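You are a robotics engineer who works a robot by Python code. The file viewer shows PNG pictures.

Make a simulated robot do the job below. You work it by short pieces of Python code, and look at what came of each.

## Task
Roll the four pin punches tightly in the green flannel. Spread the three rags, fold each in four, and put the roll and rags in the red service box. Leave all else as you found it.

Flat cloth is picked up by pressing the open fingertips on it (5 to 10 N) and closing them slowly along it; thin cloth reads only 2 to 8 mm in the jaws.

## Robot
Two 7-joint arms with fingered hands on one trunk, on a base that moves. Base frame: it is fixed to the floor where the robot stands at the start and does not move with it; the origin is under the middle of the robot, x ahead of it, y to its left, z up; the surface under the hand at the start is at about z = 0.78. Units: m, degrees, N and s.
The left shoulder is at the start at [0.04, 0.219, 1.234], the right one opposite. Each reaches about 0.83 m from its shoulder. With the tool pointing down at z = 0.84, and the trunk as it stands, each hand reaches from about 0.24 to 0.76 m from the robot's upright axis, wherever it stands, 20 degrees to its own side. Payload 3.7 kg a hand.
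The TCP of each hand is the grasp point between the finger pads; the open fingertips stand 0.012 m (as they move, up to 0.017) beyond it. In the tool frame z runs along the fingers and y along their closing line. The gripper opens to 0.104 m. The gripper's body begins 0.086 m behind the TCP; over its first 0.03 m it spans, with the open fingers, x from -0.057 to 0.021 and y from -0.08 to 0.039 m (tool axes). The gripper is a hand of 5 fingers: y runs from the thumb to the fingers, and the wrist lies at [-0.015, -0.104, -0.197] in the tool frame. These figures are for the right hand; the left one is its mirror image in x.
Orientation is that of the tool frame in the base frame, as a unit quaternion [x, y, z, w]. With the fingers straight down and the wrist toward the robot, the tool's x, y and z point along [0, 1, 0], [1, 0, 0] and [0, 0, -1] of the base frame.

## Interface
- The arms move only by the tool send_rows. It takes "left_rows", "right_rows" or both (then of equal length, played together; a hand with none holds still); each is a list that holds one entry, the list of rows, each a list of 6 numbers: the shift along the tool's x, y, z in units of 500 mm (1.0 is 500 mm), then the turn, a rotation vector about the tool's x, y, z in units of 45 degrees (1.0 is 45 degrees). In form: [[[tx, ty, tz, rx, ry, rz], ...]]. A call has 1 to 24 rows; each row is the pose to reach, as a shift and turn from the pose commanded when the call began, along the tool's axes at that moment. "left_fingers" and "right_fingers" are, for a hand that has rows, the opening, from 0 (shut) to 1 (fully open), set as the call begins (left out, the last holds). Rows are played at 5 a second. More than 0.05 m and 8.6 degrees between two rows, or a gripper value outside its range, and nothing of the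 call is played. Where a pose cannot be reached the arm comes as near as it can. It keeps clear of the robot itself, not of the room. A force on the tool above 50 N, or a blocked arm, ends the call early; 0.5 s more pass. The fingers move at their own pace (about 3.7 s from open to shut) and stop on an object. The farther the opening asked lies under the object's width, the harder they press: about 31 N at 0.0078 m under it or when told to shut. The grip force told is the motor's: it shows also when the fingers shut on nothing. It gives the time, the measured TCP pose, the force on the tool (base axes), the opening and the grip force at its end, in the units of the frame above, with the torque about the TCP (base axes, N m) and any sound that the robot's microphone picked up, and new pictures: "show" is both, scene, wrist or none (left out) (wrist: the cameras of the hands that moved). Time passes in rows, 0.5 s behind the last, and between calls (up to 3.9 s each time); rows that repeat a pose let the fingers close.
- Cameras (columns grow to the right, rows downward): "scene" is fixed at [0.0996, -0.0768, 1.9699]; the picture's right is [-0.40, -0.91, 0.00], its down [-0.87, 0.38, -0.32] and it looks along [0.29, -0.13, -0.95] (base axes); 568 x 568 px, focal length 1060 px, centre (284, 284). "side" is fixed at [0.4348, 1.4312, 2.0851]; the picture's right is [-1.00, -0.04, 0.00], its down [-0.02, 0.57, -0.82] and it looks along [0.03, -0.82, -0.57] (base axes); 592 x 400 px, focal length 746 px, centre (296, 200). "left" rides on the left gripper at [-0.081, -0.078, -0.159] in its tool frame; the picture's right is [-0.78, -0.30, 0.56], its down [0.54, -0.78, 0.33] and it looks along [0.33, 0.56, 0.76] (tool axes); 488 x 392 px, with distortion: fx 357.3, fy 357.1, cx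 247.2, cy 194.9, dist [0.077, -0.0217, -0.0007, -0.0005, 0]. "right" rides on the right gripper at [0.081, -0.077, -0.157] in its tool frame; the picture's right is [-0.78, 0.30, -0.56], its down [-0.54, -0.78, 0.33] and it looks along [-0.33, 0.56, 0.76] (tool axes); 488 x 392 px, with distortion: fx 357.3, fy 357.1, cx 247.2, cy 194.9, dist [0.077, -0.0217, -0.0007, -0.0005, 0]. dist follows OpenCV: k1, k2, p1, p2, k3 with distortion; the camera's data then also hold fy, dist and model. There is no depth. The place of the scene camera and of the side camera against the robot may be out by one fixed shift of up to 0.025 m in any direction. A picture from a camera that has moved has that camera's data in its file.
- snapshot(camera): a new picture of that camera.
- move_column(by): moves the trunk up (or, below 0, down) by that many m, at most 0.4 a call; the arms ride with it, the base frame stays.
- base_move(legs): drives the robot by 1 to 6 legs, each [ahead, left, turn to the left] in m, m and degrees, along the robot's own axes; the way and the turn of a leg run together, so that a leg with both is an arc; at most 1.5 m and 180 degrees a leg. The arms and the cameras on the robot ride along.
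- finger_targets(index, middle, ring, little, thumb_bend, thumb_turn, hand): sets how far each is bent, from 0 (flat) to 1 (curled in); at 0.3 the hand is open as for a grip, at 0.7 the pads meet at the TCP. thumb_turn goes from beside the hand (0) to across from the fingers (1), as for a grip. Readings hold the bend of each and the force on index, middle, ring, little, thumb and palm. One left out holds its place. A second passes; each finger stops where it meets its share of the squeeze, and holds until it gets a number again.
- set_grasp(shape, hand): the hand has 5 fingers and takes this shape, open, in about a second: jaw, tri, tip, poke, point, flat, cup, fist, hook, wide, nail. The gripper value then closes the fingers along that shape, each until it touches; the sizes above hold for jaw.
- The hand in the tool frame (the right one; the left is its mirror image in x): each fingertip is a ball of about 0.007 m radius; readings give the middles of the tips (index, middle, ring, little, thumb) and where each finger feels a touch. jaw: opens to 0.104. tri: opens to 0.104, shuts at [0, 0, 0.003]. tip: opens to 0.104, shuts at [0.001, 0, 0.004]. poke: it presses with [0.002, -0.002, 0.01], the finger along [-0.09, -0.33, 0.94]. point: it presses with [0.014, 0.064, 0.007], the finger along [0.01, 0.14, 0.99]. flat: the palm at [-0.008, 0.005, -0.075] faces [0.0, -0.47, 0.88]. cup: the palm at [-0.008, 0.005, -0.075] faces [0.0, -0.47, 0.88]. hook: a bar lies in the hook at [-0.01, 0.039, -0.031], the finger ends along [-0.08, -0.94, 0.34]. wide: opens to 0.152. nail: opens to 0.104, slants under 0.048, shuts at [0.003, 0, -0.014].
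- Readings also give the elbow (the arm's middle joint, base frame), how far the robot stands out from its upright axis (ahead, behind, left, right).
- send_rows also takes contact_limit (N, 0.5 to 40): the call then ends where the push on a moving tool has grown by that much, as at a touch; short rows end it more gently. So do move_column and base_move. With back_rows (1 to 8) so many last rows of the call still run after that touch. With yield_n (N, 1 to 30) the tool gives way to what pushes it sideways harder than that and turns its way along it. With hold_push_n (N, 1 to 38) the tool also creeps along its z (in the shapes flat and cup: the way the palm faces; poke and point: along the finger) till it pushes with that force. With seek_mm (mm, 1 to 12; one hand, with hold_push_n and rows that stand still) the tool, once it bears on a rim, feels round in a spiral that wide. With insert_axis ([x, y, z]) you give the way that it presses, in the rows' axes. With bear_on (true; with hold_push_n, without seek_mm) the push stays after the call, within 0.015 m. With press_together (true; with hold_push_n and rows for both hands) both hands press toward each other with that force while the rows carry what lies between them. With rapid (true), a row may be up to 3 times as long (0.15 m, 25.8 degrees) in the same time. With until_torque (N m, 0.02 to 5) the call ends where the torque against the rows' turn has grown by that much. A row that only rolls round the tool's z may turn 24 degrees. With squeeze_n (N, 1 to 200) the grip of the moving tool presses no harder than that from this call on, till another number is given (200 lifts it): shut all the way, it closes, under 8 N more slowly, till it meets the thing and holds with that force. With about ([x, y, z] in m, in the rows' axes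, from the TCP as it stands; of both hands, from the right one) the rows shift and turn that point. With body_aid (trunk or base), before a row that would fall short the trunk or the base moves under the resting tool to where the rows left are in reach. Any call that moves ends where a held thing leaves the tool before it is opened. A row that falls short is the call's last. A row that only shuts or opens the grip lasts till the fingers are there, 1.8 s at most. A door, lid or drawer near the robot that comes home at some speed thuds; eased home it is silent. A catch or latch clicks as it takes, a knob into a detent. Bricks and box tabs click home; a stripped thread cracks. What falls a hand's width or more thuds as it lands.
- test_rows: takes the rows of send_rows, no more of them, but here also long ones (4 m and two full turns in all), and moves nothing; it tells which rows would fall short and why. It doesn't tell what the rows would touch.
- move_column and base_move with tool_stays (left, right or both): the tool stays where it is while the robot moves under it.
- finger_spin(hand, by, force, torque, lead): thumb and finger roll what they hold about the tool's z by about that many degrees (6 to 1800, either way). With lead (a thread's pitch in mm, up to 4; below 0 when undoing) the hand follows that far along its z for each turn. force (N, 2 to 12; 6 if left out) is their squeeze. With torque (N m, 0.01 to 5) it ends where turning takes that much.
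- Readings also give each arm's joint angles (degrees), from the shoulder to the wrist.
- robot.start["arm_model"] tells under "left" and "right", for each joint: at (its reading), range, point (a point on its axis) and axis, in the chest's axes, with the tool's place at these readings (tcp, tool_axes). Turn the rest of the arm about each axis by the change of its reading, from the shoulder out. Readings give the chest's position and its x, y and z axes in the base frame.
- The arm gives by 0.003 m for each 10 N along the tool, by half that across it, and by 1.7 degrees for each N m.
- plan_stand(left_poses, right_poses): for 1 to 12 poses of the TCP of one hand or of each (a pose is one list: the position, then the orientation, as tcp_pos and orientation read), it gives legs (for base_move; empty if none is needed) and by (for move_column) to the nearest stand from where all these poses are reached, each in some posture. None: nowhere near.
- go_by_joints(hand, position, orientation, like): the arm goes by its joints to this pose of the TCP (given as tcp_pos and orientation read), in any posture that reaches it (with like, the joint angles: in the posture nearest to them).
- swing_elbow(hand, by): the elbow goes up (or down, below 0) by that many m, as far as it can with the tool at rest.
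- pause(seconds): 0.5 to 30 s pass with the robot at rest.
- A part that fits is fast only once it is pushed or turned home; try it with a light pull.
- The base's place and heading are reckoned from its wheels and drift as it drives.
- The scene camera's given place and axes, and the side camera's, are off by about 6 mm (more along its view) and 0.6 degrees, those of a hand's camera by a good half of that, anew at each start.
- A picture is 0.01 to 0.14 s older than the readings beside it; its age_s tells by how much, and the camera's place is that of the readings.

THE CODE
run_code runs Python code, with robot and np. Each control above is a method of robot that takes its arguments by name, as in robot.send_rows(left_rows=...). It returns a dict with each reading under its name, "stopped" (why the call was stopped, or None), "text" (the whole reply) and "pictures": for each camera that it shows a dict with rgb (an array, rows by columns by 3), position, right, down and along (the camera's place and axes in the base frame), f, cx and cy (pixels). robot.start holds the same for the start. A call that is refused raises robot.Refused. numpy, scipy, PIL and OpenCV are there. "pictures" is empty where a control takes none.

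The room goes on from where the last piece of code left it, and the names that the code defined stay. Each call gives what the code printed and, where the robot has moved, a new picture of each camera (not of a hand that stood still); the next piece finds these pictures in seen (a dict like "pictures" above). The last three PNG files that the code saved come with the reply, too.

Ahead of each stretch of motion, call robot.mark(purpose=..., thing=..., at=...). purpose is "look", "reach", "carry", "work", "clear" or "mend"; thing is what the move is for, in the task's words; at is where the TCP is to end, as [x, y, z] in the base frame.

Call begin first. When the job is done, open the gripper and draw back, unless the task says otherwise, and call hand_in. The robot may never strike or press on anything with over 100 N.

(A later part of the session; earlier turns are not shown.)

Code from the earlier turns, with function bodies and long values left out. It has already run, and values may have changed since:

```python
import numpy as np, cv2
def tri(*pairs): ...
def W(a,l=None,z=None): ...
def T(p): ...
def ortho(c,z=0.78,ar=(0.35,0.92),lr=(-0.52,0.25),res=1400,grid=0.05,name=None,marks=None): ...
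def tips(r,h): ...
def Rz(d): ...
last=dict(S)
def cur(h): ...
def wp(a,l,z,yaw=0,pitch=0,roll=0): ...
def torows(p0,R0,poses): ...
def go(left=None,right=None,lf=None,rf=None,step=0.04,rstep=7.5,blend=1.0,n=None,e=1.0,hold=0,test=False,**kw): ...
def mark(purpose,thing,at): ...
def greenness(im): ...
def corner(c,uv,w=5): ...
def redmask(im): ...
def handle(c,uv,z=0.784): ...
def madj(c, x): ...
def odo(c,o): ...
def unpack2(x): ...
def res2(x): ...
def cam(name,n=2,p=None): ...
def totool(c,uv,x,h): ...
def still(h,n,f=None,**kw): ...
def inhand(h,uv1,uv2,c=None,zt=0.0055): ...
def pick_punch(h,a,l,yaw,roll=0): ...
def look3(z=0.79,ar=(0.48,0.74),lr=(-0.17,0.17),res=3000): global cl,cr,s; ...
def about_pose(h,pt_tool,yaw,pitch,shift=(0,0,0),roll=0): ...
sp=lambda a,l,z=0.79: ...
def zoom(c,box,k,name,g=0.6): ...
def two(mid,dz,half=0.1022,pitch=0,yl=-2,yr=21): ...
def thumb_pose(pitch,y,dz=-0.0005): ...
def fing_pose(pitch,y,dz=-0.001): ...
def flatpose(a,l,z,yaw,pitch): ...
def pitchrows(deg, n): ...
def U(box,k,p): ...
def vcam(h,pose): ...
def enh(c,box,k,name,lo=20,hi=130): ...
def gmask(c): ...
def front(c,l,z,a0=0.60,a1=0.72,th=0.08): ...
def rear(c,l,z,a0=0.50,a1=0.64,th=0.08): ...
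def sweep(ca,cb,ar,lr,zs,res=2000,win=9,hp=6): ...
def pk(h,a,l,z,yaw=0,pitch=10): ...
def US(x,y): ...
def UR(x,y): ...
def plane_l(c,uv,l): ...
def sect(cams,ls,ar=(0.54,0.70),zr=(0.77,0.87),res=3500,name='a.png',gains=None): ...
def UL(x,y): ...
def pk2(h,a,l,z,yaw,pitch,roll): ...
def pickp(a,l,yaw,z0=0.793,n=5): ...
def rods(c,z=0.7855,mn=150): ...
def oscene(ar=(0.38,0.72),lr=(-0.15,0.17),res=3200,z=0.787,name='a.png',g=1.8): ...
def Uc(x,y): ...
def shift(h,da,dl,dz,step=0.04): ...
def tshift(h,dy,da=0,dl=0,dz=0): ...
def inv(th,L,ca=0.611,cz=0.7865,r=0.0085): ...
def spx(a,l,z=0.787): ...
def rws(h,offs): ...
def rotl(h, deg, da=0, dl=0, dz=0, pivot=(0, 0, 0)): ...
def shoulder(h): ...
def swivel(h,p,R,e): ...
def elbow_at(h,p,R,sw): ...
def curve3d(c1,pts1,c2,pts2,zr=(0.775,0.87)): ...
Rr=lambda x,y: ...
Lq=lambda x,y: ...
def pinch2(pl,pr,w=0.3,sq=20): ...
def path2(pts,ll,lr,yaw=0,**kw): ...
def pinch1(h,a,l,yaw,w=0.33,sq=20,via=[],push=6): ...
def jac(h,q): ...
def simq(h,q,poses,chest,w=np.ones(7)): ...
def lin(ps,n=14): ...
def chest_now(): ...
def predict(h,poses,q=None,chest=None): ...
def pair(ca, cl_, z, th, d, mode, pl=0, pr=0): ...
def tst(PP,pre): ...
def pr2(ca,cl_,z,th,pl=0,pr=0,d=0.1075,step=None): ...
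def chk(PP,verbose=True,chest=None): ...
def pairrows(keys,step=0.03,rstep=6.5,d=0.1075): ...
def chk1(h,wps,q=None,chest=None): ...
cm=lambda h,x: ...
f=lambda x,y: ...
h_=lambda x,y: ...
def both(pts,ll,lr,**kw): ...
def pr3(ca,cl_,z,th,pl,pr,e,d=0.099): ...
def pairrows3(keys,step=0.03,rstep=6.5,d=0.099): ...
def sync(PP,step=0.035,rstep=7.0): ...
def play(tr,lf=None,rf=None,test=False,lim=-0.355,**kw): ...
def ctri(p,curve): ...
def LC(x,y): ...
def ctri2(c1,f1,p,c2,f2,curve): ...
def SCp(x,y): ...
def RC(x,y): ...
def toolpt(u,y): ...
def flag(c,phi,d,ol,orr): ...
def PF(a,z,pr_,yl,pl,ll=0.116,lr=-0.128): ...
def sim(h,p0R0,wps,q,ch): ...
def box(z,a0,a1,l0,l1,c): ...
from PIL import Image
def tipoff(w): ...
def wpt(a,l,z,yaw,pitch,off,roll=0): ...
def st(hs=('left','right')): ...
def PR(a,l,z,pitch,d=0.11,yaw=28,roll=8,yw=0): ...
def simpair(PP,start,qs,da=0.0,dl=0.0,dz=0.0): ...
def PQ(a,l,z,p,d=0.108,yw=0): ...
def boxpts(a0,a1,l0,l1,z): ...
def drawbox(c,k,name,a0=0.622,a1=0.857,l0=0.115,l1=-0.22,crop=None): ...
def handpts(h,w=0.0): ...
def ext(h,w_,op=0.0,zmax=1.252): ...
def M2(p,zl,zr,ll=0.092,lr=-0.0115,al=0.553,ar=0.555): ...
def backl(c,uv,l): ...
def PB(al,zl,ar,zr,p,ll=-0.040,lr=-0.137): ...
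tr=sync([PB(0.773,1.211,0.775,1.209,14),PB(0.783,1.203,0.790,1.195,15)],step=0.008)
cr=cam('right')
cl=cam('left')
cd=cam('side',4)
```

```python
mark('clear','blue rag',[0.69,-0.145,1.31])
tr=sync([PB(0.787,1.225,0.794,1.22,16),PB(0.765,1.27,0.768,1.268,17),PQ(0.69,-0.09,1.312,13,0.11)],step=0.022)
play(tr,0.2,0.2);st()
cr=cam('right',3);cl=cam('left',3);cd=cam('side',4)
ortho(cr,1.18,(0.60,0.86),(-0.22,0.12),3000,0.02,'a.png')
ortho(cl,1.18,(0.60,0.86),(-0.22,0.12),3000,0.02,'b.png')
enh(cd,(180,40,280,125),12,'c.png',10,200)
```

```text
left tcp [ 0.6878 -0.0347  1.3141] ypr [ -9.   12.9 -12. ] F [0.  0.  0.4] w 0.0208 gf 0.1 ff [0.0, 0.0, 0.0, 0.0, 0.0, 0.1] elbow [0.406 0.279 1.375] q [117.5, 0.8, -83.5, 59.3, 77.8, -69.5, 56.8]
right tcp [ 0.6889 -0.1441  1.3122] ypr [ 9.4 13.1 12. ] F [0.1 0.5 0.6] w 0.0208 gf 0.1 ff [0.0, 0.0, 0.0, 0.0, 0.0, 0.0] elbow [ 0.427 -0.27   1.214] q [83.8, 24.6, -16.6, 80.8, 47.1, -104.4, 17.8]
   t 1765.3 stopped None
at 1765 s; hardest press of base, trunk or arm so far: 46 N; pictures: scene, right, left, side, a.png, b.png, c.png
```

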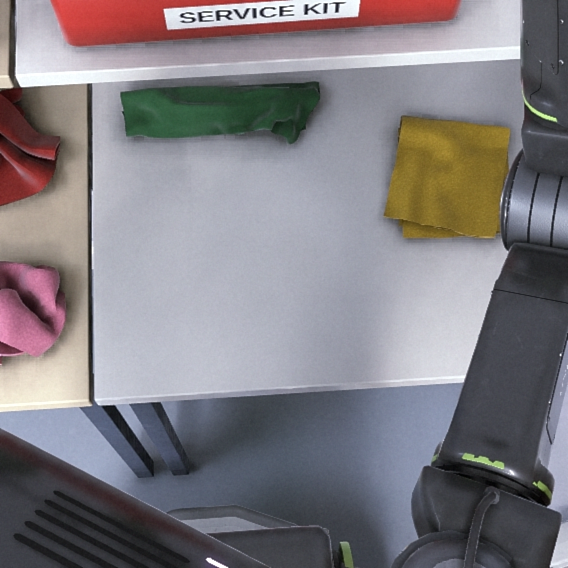

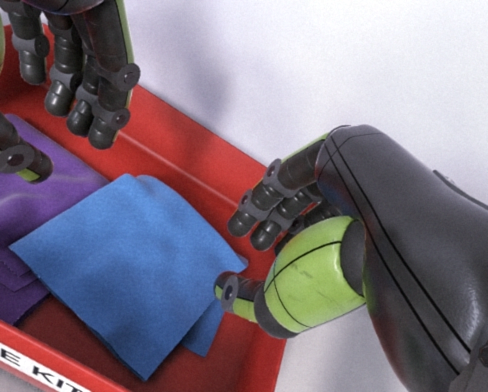

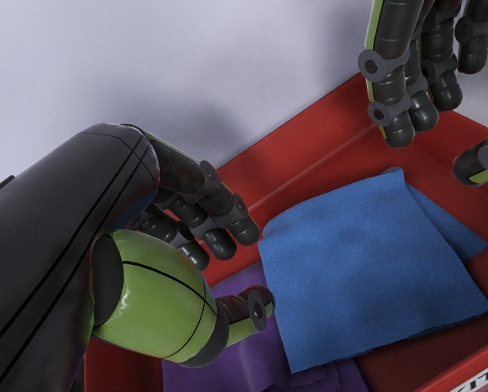

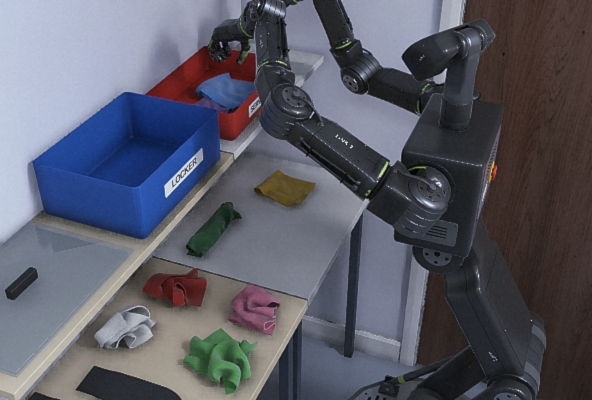

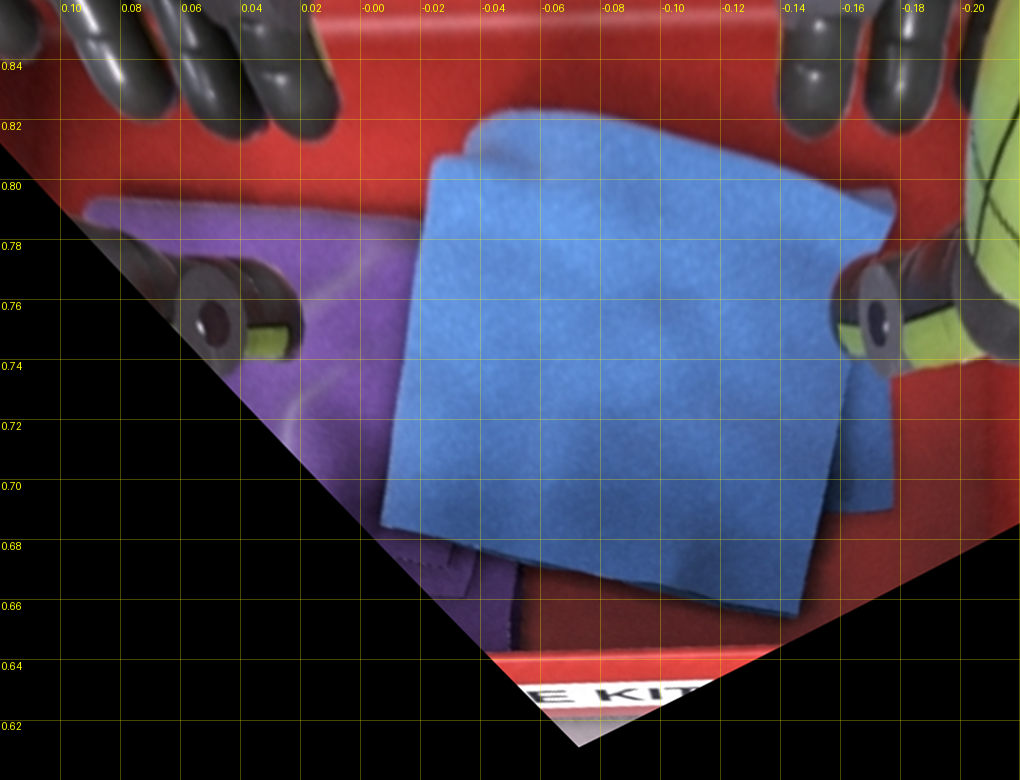

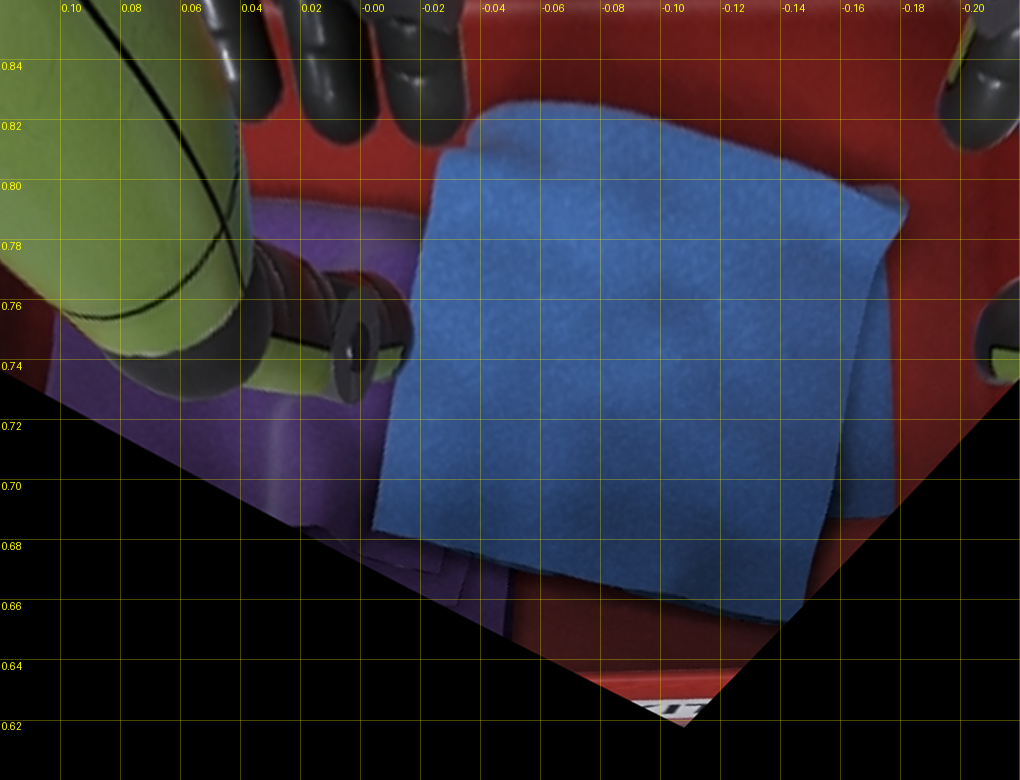

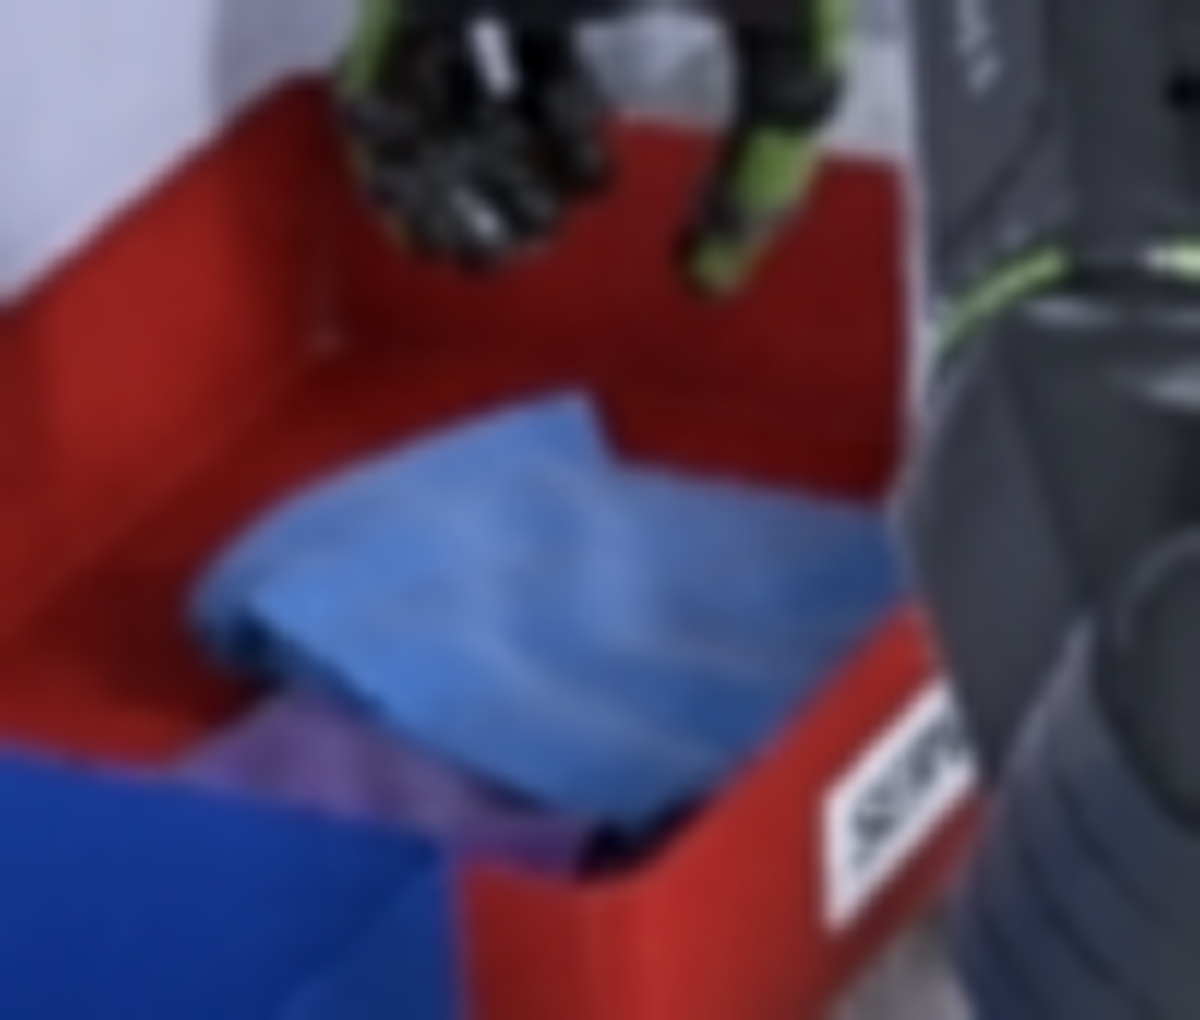

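```python
enh(cr,(150,200,290,380),7,'a.png',10,230)
enh(cl,(330,130,488,300),7,'b.png',5,170)
cd=cam('side',8)
p,e=tri((cr,(247,262)),(cl,(401,169)),(cd,(180+580/12,40+395/12)));print('ear3',T(p).round(3),np.round(e,4))
p,e=tri((cr,(247,262)),(cl,(401,169)));print('ear2',T(p).round(3),np.round(e,4))
for y,ro in ((9,0),(5,-4),(0,0),(9,6)):
    w_=wp(0.775,-0.148,1.198,y,10,ro);print(y,ro,ext('right',w_,0.4,1.25))
w_=PQ(0.757,-0.098,1.205,17,0.0965)[1];print('touch ref',ext('right',w_,0.0,1.25))
chk1('right',[wp(0.75,-0.145,1.27,7,12,2),wp(0.775,-0.148,1.198,7,10,0),wp(0.805,-0.148,1.196,7,12,0)])
```

```text
ear3 [ 0.777 -0.174  1.196] [0.0038 0.0008 0.0039]
ear2 [ 0.77  -0.171  1.207] [0.0016 0.0016]
9 0 a 0.710..0.828 l -0.196..-0.121 zmin 1.182 | all amax 0.828
5 -4 a 0.708..0.827 l -0.197..-0.122 zmin 1.182 | all amax 0.827
0 0 a 0.707..0.827 l -0.204..-0.128 zmin 1.182 | all amax 0.827
9 6 a 0.711..0.830 l -0.199..-0.124 zmin 1.182 | all amax 0.830
touch ref a 0.695..0.793 l -0.203..-0.128 zmin 1.191 | all amax 0.797
right [ 0.75  -0.145  1.27 ] [ 84.  22. -26.  70.  38. -95.  13.] elbow [ 0.436 -0.251  1.215] min l -0.270 wrist [ 0.611 -0.184  1.441] mg 11.0
right [ 0.775 -0.148  1.198] [ 78.  22. -28.  68.  35. -88.  11.] elbow [ 0.432 -0.251  1.18 ] min l -0.252 wrist [ 0.641 -0.18   1.374] mg 20.0
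right [ 0.805 -0.148  1.196] [ 80.  19. -28.  60.  34. -82.   8.] elbow [ 0.438 -0.238  1.19 ] min l -0.251 wrist [ 0.665 -0.18   1.367] mg 27.0
at 1765 s; hardest press of base, trunk or arm so far: 46 N; pictures: a.png, b.png
```

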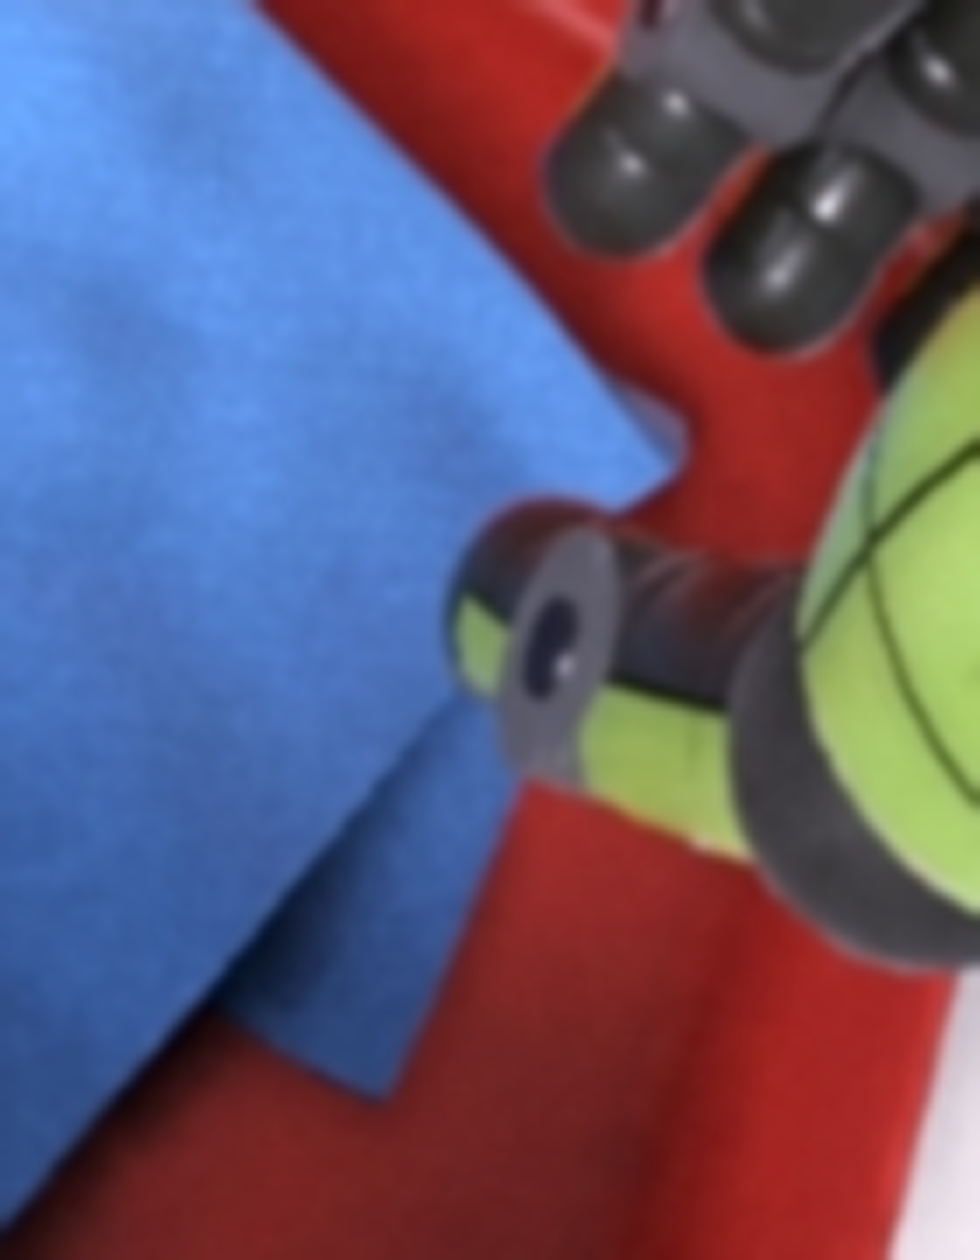

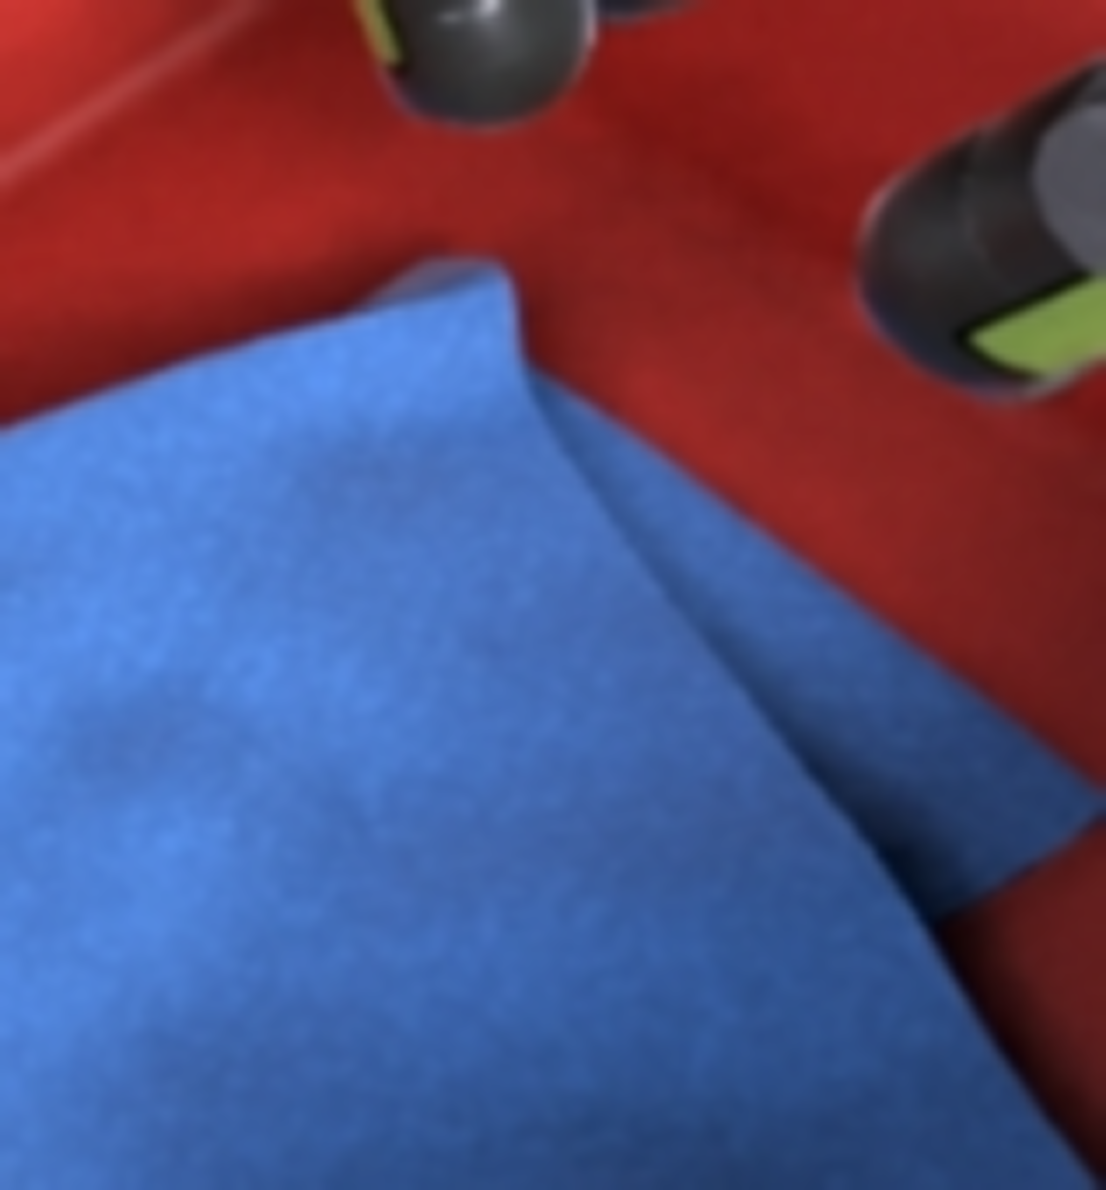

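```python
mark('work','blue rag: draw the fold straight so the halves lie even',[0.805,-0.15,1.196])
tr=sync([(wp(0.675,0.035,1.335,-16,15,-6),wp(0.725,-0.146,1.295,9,13,8)),(wp(0.665,0.07,1.35,-20,18,0),wp(0.762,-0.148,1.25,9,11,1))],step=0.022,rstep=5)
play(tr,test='q');play(tr,None,0.36)
go(right=[wp(0.775,-0.150,1.197,9,9,0)],step=0.012,contact_limit=3);st()
cr=cam('right',2);cl=cam('left',2);cd=cam('side',4)
tp=list(T(tips(last,'right').T).T);print(np.array(tp).round(3))
Image.fromarray(np.hstack([np.clip(cl['rgb']*1.3,0,255).astype(np.uint8),cr['rgb']])).resize((1952,784),Image.BICUBIC).save('a.png')
ortho(cl,1.18,(0.60,0.86),(-0.22,0.12),3000,0.02,'b.png');
```

```text
left n 8 elbow l min 0.285 max 0.373 zmin 1.374 zmax 1.386 amax 0.408 wrist l min 0.052 q end [121.  18. -82.  76.  79. -71.  43.] margin [ 49.  25.  64.  58.  84.  44. 117.]
right n 8 elbow l min -0.269 max -0.250 zmin 1.209 zmax 1.216 amax 0.436 wrist l min -0.221 q end [ 83.  21. -26.  67.  38. -92.   9.] margin [ 86.  44. 121.  65. 117.  12. 155.]
left tcp [0.6654 0.0701 1.3503] ypr [-19.8  18.1  -0.4] F [0.2 0.1 0.3] w 0.0208 gf 0.1 ff [0.0, 0.1, 0.0, 0.0, 0.0, 0.1] elbow [0.383 0.376 1.391] q [121.9, 18.5, -83.5, 77.1, 79.7, -70.4, 44.3]
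right tcp [ 0.7748 -0.1504  1.197 ] ypr [ 9.2  8.7 -0.5] F [-0.   0.6  0.5] w 0.0369 gf 0.0 ff [0.1, 0.0, 0.0, 0.1, 0.0, 0.0] elbow [ 0.432 -0.251  1.184] q [78.3, 21.5, -27.0, 67.1, 36.7, -89.2, 8.3]
   t 1770.4 stopped None
[[ 0.8   -0.14   1.197]
 [ 0.802 -0.157  1.197]
 [ 0.805 -0.173  1.2  ]
 [ 0.807 -0.187  1.214]
 [ 0.75  -0.154  1.19 ]]
at 1770 s; hardest press of base, trunk or arm so far: 46 N; pictures: scene, right, left, side, a.png, b.png
```

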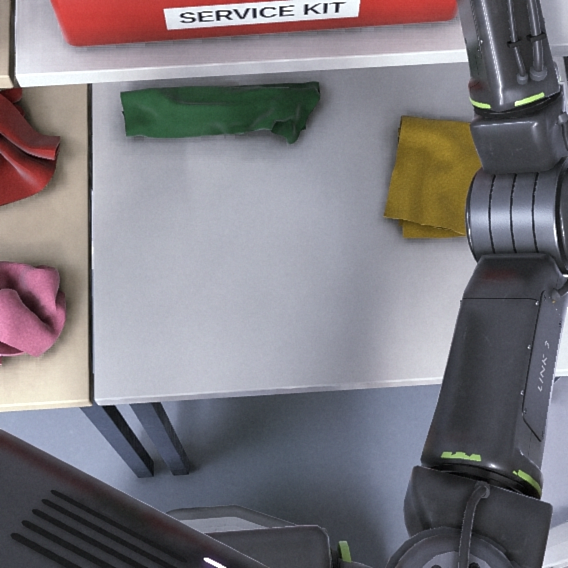

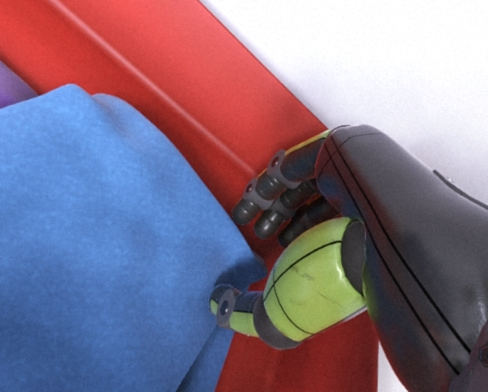

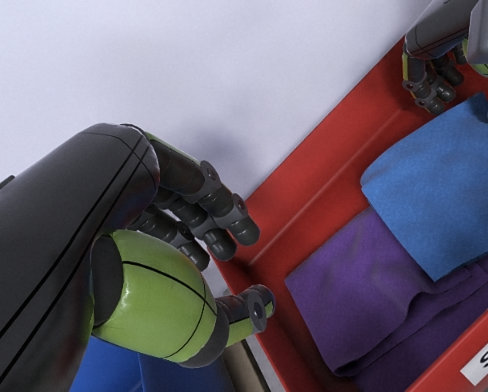

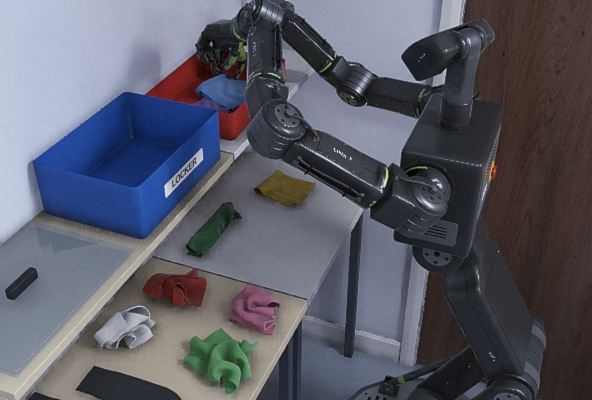

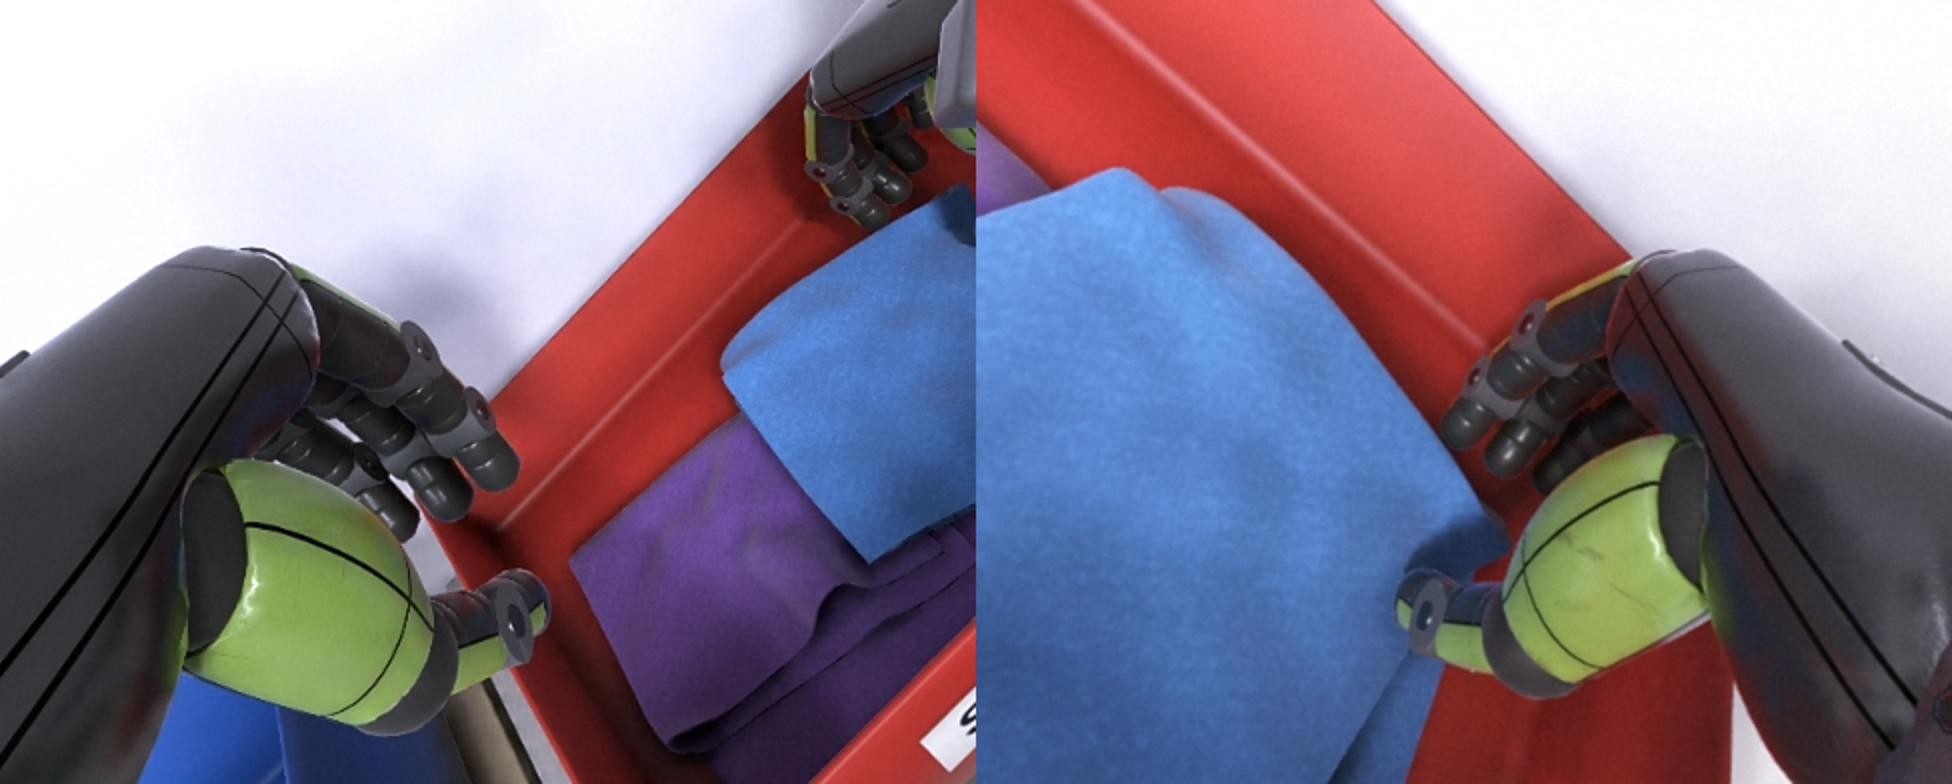

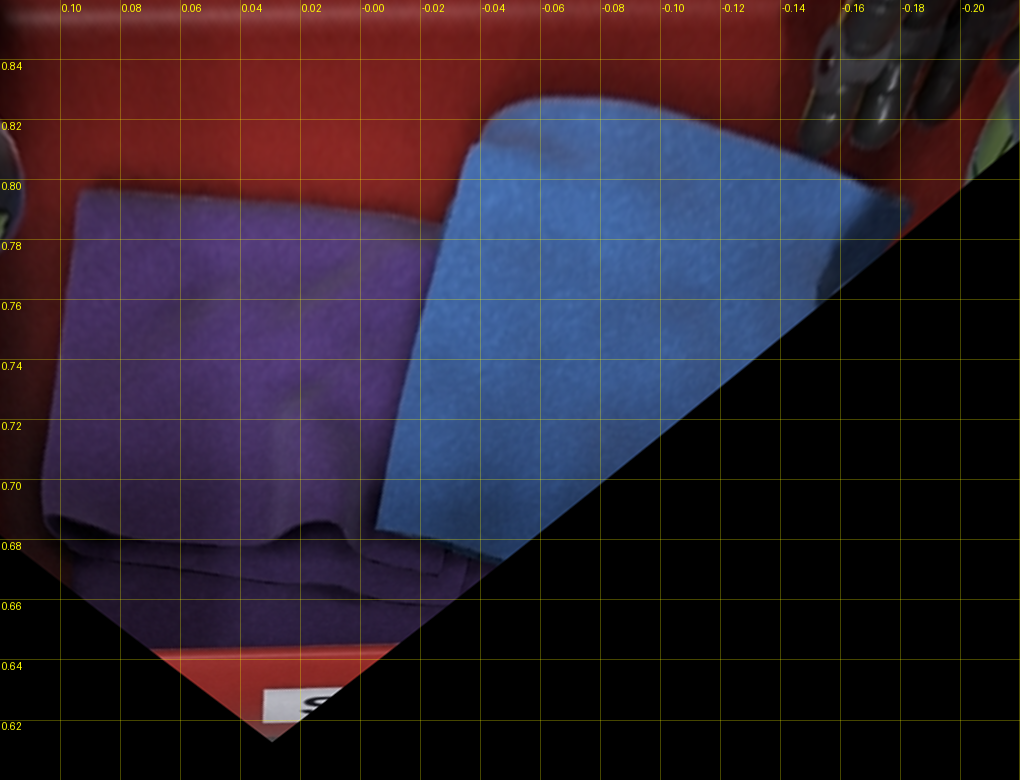

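```python
go(right=[wp(0.782,-0.150,1.1935,9,8,0)],rf=0.0,n=8,squeeze_n=21);st('right')
cr=cam('right',2);im0=cr['rgb']
go(right=[wp(0.808,-0.151,1.196,9,10,0)],step=0.006,contact_limit=4);st('right')
cr=cam('right',2);cl=cam('left',2);cd=cam('side',4)
Image.fromarray(np.hstack([im0,cr['rgb']])).resize((1952,784),Image.BICUBIC).save('a.png')
ortho(cl,1.18,(0.60,0.86),(-0.22,0.12),3000,0.02,'b.png');
enh(cd,(180,40,280,125),12,'c.png',10,200)
```

```text
right tcp [ 0.7823 -0.1498  1.194 ] ypr [9.  8.3 0.3] F [0.1 0.6 0.5] w 0.0 gf 3.4 ff [0.0, 0.0, 0.1, 0.1, 0.0, 0.1] elbow [ 0.433 -0.246  1.188] q [79.2, 20.6, -27.0, 63.9, 36.7, -87.9, 7.4]
   t 1772.4 stopped None
right tcp [ 0.808  -0.1513  1.1962] ypr [8.9 9.8 0.2] F [0.  0.4 0.5] w 0.0 gf 3.5 ff [0.0, 0.0, 0.1, 0.0, 0.0, 0.0] elbow [ 0.439 -0.234  1.202] q [82.0, 18.4, -27.5, 55.5, 35.6, -82.4, 4.5]
   t 1774.8 stopped None
at 1776 s; hardest press of base, trunk or arm so far: 46 N; pictures: scene, right, side, a.png, b.png, c.png
```

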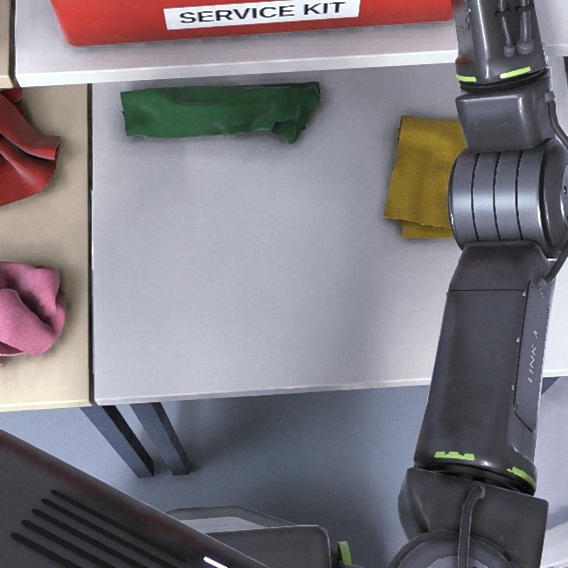

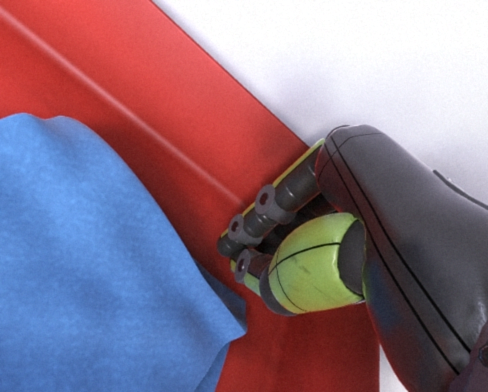

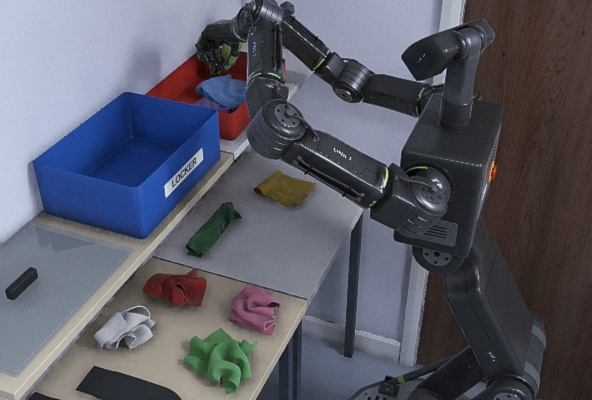

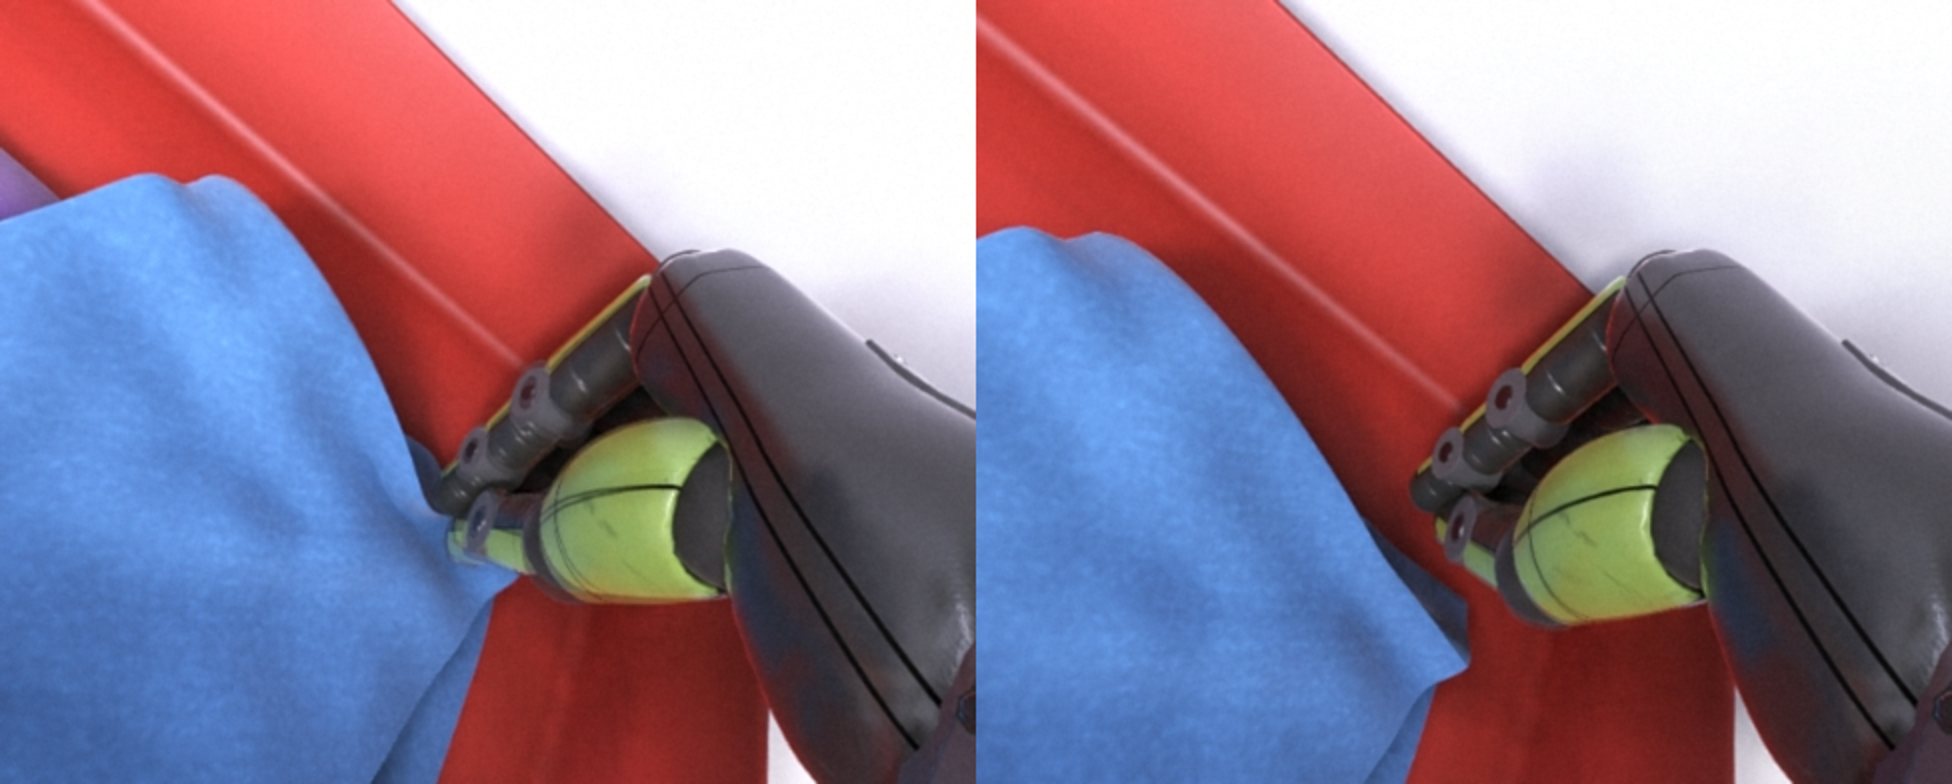

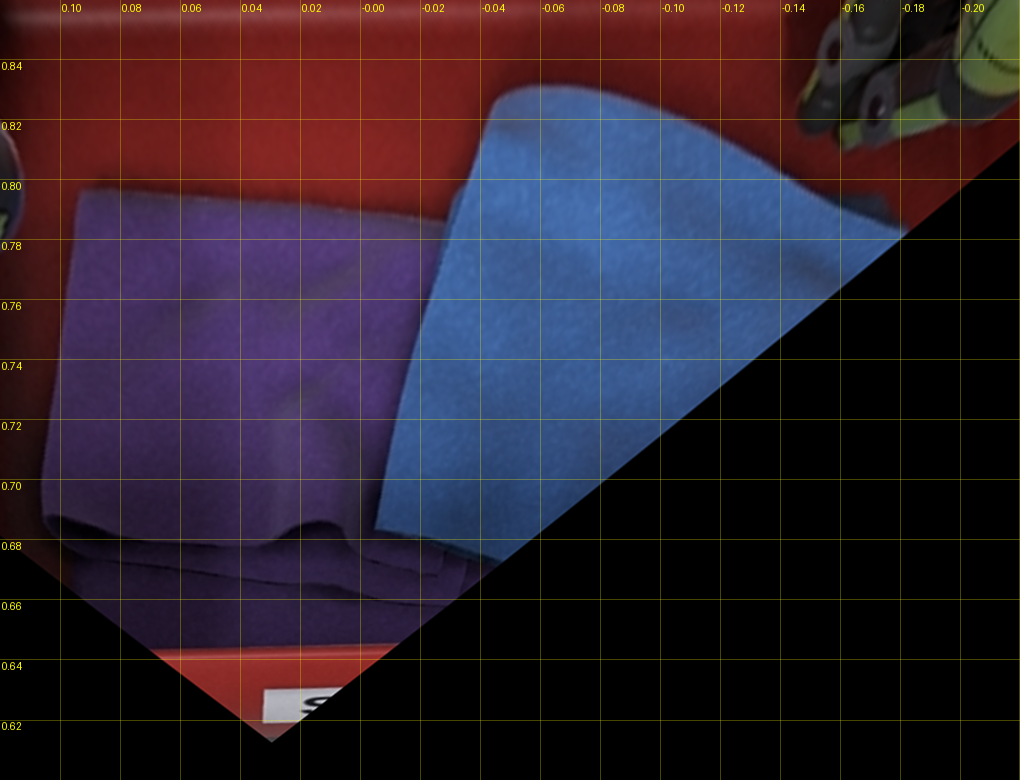

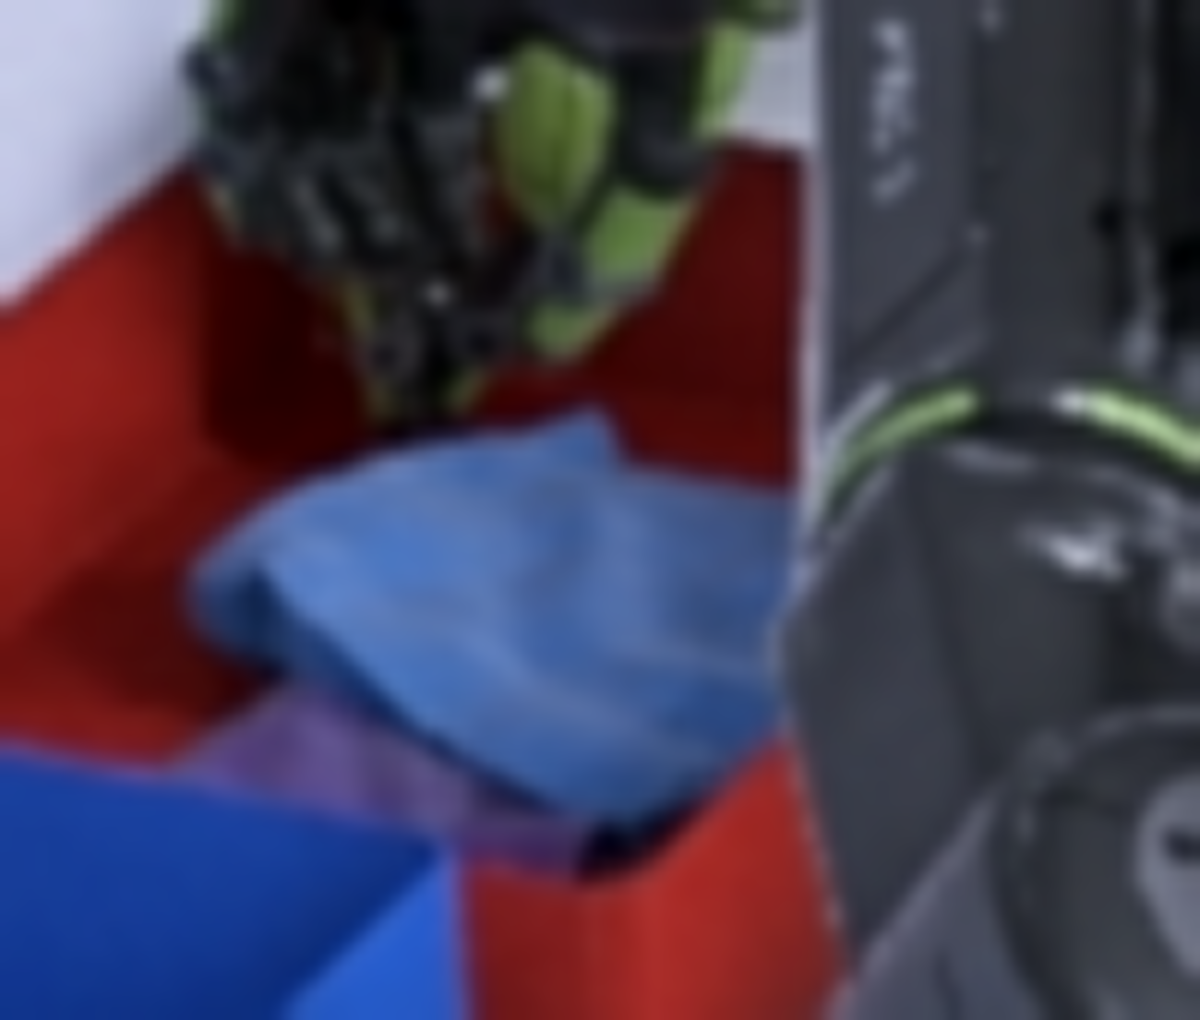

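```python
mark('clear','blue rag',[0.68,-0.11,1.32])
go(right=[wp(0.806,-0.149,1.235,9,12,0),wp(0.765,-0.135,1.282,11,15,0),wp(0.68,-0.11,1.322,14,20,0)],rf=0.3,step=0.03);st('right')
cr=cam('right',4);cl=cam('left',3);cd=cam('side',4)
ortho(cr,1.18,(0.60,0.86),(-0.22,0.12),3000,0.02,'a.png')
Image.fromarray(cr['rgb']).resize((1464,1176),Image.BICUBIC).save('b.png')
enh(cd,(180,40,280,125),12,'c.png',10,200)
```

```text
right tcp [ 0.6792 -0.1096  1.3209] ypr [14.1 20.1 -0.4] F [0.3 0.2 0.5] w 0.0309 gf 0.0 ff [0.0, 0.0, 0.0, 0.0, 0.1, 0.1] elbow [ 0.43  -0.262  1.211] q [83.6, 23.4, -22.7, 90.9, 41.8, -102.9, 17.4]
   t 1777.8 stopped None
at 1778 s; hardest press of base, trunk or arm so far: 46 N; pictures: scene, right, side, a.png, b.png, c.png
```

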